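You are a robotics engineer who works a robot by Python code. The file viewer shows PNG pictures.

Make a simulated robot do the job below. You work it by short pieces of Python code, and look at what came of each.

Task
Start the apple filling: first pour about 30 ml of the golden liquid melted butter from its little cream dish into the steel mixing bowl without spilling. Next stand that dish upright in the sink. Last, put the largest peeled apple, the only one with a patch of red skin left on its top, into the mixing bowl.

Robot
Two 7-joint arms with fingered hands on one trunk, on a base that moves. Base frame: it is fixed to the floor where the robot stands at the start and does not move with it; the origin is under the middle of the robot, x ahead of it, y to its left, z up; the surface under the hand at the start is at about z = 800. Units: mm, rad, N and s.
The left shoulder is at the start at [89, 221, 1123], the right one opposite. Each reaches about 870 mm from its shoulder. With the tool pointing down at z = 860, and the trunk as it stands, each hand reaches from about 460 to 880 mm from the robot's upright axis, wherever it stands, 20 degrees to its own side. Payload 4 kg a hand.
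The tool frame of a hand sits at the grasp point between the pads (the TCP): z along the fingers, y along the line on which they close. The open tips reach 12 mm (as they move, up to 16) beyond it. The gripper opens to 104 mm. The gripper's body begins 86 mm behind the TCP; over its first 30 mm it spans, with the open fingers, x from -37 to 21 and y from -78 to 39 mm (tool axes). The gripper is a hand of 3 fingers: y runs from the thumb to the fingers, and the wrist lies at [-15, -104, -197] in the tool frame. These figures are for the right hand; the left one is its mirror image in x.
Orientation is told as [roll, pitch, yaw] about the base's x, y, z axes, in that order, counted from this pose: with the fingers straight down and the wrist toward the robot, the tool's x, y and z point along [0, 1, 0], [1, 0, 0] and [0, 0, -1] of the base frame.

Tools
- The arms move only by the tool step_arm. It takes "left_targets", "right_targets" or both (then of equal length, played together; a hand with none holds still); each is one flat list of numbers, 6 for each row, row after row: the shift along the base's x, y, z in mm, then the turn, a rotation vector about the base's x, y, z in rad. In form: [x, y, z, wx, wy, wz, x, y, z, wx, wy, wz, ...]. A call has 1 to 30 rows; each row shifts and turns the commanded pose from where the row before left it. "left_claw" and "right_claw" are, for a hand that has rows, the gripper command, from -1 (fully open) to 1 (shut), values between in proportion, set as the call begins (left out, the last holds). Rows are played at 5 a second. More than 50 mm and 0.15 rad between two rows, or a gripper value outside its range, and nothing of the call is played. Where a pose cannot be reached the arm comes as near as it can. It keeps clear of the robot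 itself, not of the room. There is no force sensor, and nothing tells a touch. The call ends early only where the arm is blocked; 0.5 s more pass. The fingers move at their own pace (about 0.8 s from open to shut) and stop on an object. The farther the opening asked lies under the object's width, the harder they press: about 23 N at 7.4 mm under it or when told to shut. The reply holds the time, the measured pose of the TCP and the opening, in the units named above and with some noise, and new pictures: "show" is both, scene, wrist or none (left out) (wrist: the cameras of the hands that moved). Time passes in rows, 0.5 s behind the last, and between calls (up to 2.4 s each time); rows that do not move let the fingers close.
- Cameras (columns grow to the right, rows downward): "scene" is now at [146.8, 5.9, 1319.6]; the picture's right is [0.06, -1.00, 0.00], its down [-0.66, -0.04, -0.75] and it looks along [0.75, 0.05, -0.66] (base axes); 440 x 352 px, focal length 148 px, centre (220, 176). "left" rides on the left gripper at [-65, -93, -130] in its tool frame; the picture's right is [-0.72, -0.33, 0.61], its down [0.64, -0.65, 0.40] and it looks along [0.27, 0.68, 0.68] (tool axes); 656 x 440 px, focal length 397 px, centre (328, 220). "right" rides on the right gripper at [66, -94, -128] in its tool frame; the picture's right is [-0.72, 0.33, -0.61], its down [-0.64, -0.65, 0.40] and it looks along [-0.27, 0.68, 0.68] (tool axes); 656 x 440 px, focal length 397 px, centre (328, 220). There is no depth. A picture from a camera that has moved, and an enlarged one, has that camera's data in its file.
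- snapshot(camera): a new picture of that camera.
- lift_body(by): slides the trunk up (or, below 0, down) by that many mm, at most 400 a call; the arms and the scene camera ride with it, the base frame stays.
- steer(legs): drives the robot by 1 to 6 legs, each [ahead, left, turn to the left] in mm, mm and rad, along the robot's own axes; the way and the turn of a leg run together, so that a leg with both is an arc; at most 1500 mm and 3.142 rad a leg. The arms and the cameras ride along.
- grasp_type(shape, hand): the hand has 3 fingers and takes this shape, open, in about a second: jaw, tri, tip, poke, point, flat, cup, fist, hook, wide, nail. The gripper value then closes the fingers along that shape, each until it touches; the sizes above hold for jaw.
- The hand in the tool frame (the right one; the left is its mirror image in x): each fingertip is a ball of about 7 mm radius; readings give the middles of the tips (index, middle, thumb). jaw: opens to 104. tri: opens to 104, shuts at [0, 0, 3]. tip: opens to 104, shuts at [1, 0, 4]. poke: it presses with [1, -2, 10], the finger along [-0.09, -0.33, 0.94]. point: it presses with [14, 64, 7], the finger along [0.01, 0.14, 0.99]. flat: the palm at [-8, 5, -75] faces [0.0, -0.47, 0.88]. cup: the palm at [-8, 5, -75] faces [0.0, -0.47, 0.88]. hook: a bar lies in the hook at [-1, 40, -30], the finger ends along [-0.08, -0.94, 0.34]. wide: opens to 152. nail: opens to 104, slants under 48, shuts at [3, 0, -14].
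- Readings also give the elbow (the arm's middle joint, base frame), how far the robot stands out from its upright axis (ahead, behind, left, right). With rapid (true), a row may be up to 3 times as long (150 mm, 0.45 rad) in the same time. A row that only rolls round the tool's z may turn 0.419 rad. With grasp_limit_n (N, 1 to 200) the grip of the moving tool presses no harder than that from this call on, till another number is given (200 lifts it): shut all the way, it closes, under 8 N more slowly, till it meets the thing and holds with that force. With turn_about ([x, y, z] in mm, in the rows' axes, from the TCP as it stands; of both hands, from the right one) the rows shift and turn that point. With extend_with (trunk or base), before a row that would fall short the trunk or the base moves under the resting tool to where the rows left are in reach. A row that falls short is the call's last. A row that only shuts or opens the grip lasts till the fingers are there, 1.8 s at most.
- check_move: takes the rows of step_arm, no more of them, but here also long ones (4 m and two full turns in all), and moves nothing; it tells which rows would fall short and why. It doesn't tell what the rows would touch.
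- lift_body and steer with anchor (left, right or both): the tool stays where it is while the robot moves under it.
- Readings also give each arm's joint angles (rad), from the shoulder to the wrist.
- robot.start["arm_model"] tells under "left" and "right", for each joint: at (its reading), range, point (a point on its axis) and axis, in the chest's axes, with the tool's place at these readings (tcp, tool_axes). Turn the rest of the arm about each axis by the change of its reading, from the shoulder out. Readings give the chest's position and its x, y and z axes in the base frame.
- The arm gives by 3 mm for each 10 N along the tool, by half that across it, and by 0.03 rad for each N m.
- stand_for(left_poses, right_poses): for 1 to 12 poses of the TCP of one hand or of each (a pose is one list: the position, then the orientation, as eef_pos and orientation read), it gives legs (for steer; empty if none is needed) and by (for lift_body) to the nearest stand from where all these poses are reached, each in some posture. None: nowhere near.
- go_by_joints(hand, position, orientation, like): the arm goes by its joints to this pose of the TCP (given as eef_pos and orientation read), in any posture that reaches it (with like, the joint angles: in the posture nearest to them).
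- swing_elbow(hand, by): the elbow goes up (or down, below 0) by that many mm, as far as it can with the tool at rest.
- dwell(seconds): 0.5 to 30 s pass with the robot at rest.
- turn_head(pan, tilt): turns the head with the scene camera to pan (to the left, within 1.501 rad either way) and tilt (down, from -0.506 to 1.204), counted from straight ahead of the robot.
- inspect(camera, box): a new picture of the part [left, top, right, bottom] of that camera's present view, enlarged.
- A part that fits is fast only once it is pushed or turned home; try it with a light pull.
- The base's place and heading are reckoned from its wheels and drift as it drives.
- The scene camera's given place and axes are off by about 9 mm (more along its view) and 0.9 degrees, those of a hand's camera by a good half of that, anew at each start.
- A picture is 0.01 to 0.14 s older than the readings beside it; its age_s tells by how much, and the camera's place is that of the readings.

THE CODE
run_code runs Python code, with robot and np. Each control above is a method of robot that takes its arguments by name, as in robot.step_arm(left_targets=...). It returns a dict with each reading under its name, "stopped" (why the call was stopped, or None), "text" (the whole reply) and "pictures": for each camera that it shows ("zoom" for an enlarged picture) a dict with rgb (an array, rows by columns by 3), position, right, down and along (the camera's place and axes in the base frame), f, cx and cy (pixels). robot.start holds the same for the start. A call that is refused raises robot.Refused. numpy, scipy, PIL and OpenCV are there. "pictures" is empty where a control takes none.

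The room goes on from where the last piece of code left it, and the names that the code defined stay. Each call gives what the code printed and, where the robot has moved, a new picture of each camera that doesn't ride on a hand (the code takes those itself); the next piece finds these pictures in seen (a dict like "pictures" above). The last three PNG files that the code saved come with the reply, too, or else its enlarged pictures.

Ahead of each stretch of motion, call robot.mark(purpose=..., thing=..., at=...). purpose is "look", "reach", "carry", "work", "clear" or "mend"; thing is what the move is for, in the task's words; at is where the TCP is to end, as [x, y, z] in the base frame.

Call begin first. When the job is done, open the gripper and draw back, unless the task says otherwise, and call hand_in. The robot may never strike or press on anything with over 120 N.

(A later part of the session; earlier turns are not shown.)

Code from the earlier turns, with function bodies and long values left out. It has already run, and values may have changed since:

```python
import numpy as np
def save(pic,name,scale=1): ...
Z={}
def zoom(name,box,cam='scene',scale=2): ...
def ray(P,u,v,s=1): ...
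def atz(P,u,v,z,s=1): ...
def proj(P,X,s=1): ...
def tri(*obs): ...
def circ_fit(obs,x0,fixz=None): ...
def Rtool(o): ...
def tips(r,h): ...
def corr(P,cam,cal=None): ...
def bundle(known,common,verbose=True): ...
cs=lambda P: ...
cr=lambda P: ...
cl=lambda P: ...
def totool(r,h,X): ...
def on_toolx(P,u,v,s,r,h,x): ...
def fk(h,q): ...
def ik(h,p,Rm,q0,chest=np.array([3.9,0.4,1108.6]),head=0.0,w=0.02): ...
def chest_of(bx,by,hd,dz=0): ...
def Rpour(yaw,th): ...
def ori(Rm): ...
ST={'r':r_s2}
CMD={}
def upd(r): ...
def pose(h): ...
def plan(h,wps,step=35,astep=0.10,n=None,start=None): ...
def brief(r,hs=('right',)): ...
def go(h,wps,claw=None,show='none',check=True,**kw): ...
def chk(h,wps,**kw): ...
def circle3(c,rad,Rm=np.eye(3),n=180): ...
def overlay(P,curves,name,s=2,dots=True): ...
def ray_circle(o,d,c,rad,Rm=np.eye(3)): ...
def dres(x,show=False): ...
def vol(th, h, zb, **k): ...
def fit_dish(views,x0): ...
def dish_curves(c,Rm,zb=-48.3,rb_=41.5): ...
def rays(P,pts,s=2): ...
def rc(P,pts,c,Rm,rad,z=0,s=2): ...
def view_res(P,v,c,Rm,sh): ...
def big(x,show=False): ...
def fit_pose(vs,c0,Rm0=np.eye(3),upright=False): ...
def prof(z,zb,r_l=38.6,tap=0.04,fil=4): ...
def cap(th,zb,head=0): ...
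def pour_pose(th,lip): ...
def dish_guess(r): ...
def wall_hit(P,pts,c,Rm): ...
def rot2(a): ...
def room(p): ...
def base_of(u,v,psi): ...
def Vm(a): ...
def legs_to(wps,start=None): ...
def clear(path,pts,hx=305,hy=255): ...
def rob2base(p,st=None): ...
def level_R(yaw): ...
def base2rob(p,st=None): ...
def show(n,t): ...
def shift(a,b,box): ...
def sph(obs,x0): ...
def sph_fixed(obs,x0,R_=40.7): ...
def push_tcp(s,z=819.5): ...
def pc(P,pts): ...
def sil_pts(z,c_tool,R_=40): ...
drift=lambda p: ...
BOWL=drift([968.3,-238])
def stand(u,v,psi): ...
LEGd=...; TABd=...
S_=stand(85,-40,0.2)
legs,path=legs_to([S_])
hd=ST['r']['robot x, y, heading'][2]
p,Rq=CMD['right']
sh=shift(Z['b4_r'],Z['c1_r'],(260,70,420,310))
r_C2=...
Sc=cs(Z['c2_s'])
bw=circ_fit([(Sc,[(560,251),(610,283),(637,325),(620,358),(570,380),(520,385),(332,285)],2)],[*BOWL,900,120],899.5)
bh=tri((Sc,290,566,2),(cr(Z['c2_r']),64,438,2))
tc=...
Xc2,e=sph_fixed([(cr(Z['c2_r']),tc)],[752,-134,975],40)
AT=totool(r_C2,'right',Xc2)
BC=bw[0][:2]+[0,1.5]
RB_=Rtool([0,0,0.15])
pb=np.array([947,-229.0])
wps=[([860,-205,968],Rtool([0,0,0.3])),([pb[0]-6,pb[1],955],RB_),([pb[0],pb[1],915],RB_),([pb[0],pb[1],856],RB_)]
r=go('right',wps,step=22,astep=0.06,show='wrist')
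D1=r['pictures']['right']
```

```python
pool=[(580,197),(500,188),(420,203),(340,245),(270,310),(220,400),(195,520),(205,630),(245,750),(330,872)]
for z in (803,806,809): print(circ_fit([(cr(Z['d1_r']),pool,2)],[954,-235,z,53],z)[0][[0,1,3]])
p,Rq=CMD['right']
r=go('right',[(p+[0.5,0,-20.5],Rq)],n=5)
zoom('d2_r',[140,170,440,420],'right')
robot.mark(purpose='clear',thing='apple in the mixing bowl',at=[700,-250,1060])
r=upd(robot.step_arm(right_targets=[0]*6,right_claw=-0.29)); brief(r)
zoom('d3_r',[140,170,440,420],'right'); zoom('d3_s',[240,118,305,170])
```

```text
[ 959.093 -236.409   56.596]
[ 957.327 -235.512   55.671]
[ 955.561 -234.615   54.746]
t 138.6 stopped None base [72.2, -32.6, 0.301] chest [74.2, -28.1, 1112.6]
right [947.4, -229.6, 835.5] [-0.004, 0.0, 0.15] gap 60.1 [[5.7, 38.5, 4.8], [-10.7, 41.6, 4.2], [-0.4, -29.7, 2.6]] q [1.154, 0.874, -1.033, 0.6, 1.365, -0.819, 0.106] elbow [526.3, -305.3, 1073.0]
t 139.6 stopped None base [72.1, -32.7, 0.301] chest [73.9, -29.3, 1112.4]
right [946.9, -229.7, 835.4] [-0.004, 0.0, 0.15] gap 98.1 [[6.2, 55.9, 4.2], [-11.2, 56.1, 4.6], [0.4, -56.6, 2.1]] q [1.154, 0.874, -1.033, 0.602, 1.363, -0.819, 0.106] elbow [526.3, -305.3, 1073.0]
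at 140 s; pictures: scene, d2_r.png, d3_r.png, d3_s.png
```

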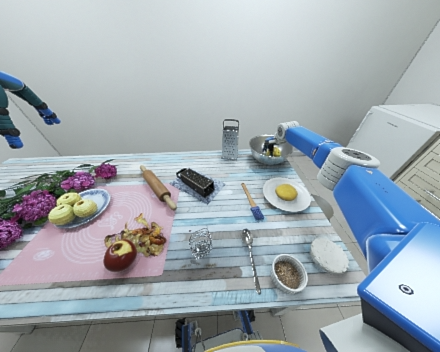

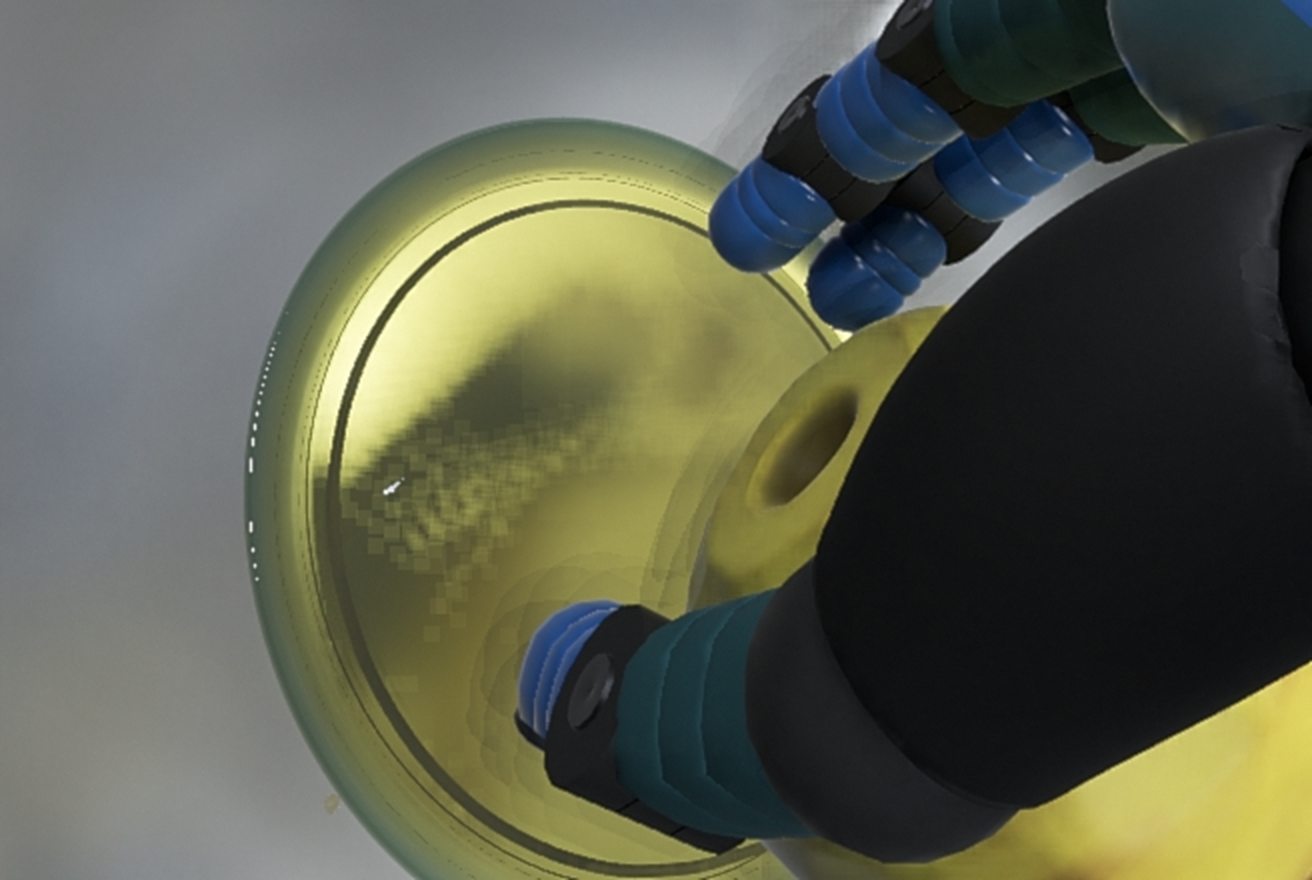

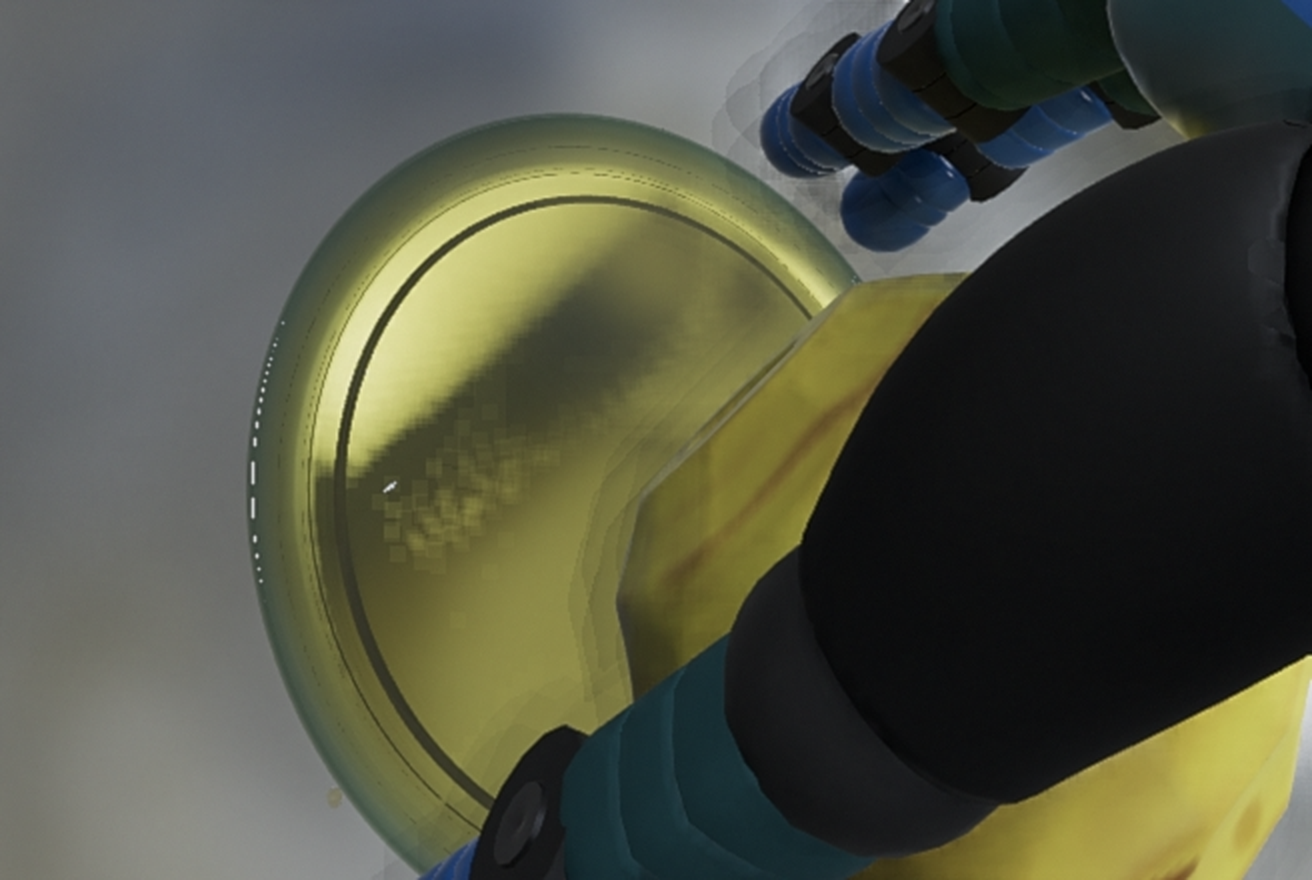

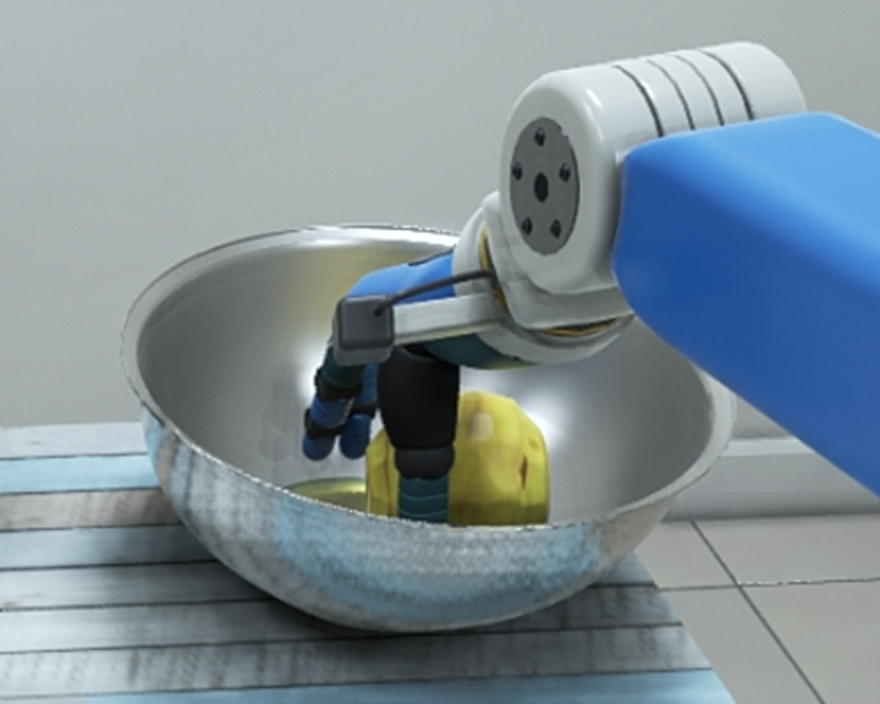

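```python
p,Rq=CMD['right']; hd=ST['r']['robot x, y, heading'][2]
endp=rob2base([560,-330,1080])
robot.mark(purpose='clear',thing='apple in the mixing bowl',at=[float(v) for v in endp])
r=go('right',[(p+[0,2,50],Rq),(p+[-8,2,120],Rq),(endp,Rtool([0,0,hd]))],step=32,show='wrist'); r_E=r
E1=r['pictures']['right']; save(E1,'e1.png',2)
```

```text
t 143.7 stopped None base [72.1, -32.7, 0.301] chest [73.5, -30.0, 1114.7]
right [704.4, -181.3, 1078.8] [-0.006, -0.004, 0.296] gap 97.6 [[6.2, 55.9, 4.2], [-11.2, 56.1, 4.6], [0.4, -56.6, 2.1]] q [1.229, 1.627, -0.862, 1.936, 1.473, -1.264, 0.691] elbow [406.5, -468.6, 1206.3]
at 144 s; pictures: scene, e1.png
```

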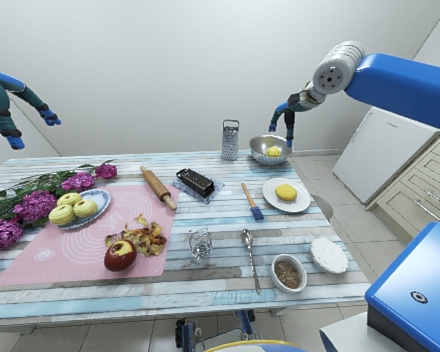

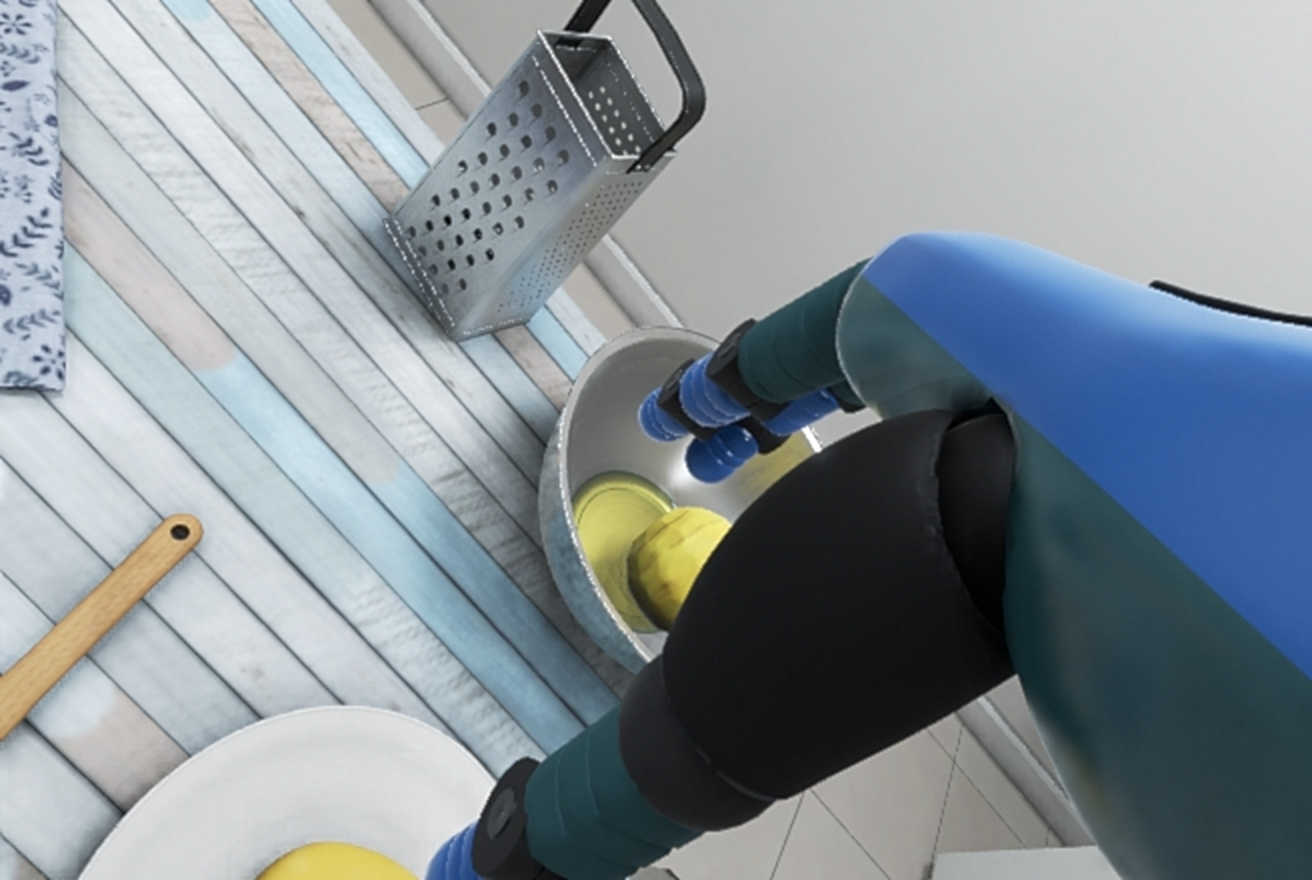

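```python
zoom('e_bowl',[225,110,325,190]); zoom('e_table',[170,150,370,310]); zoom('e_plate',[0,150,140,262])
```

```text
at 144 s; pictures: e_bowl.png, e_table.png, e_plate.png
```

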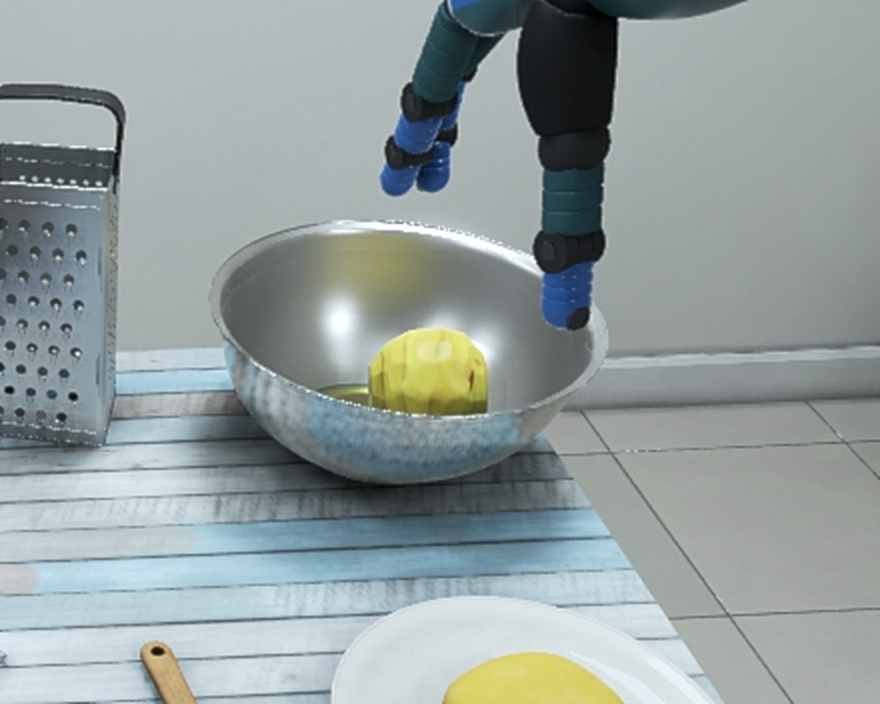

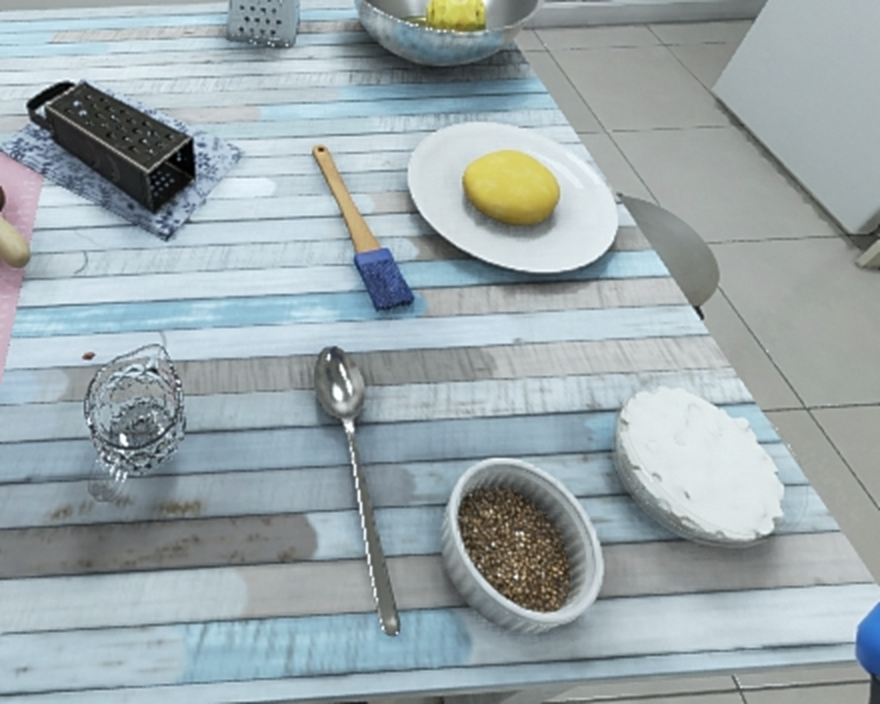

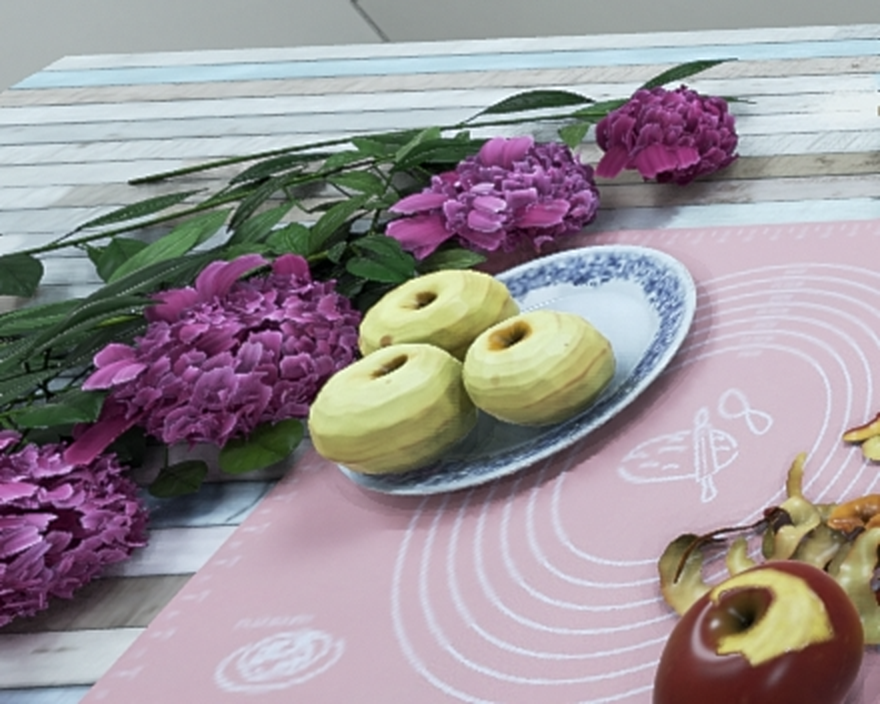

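Request:
hand_in()

```text
Handed in.
```

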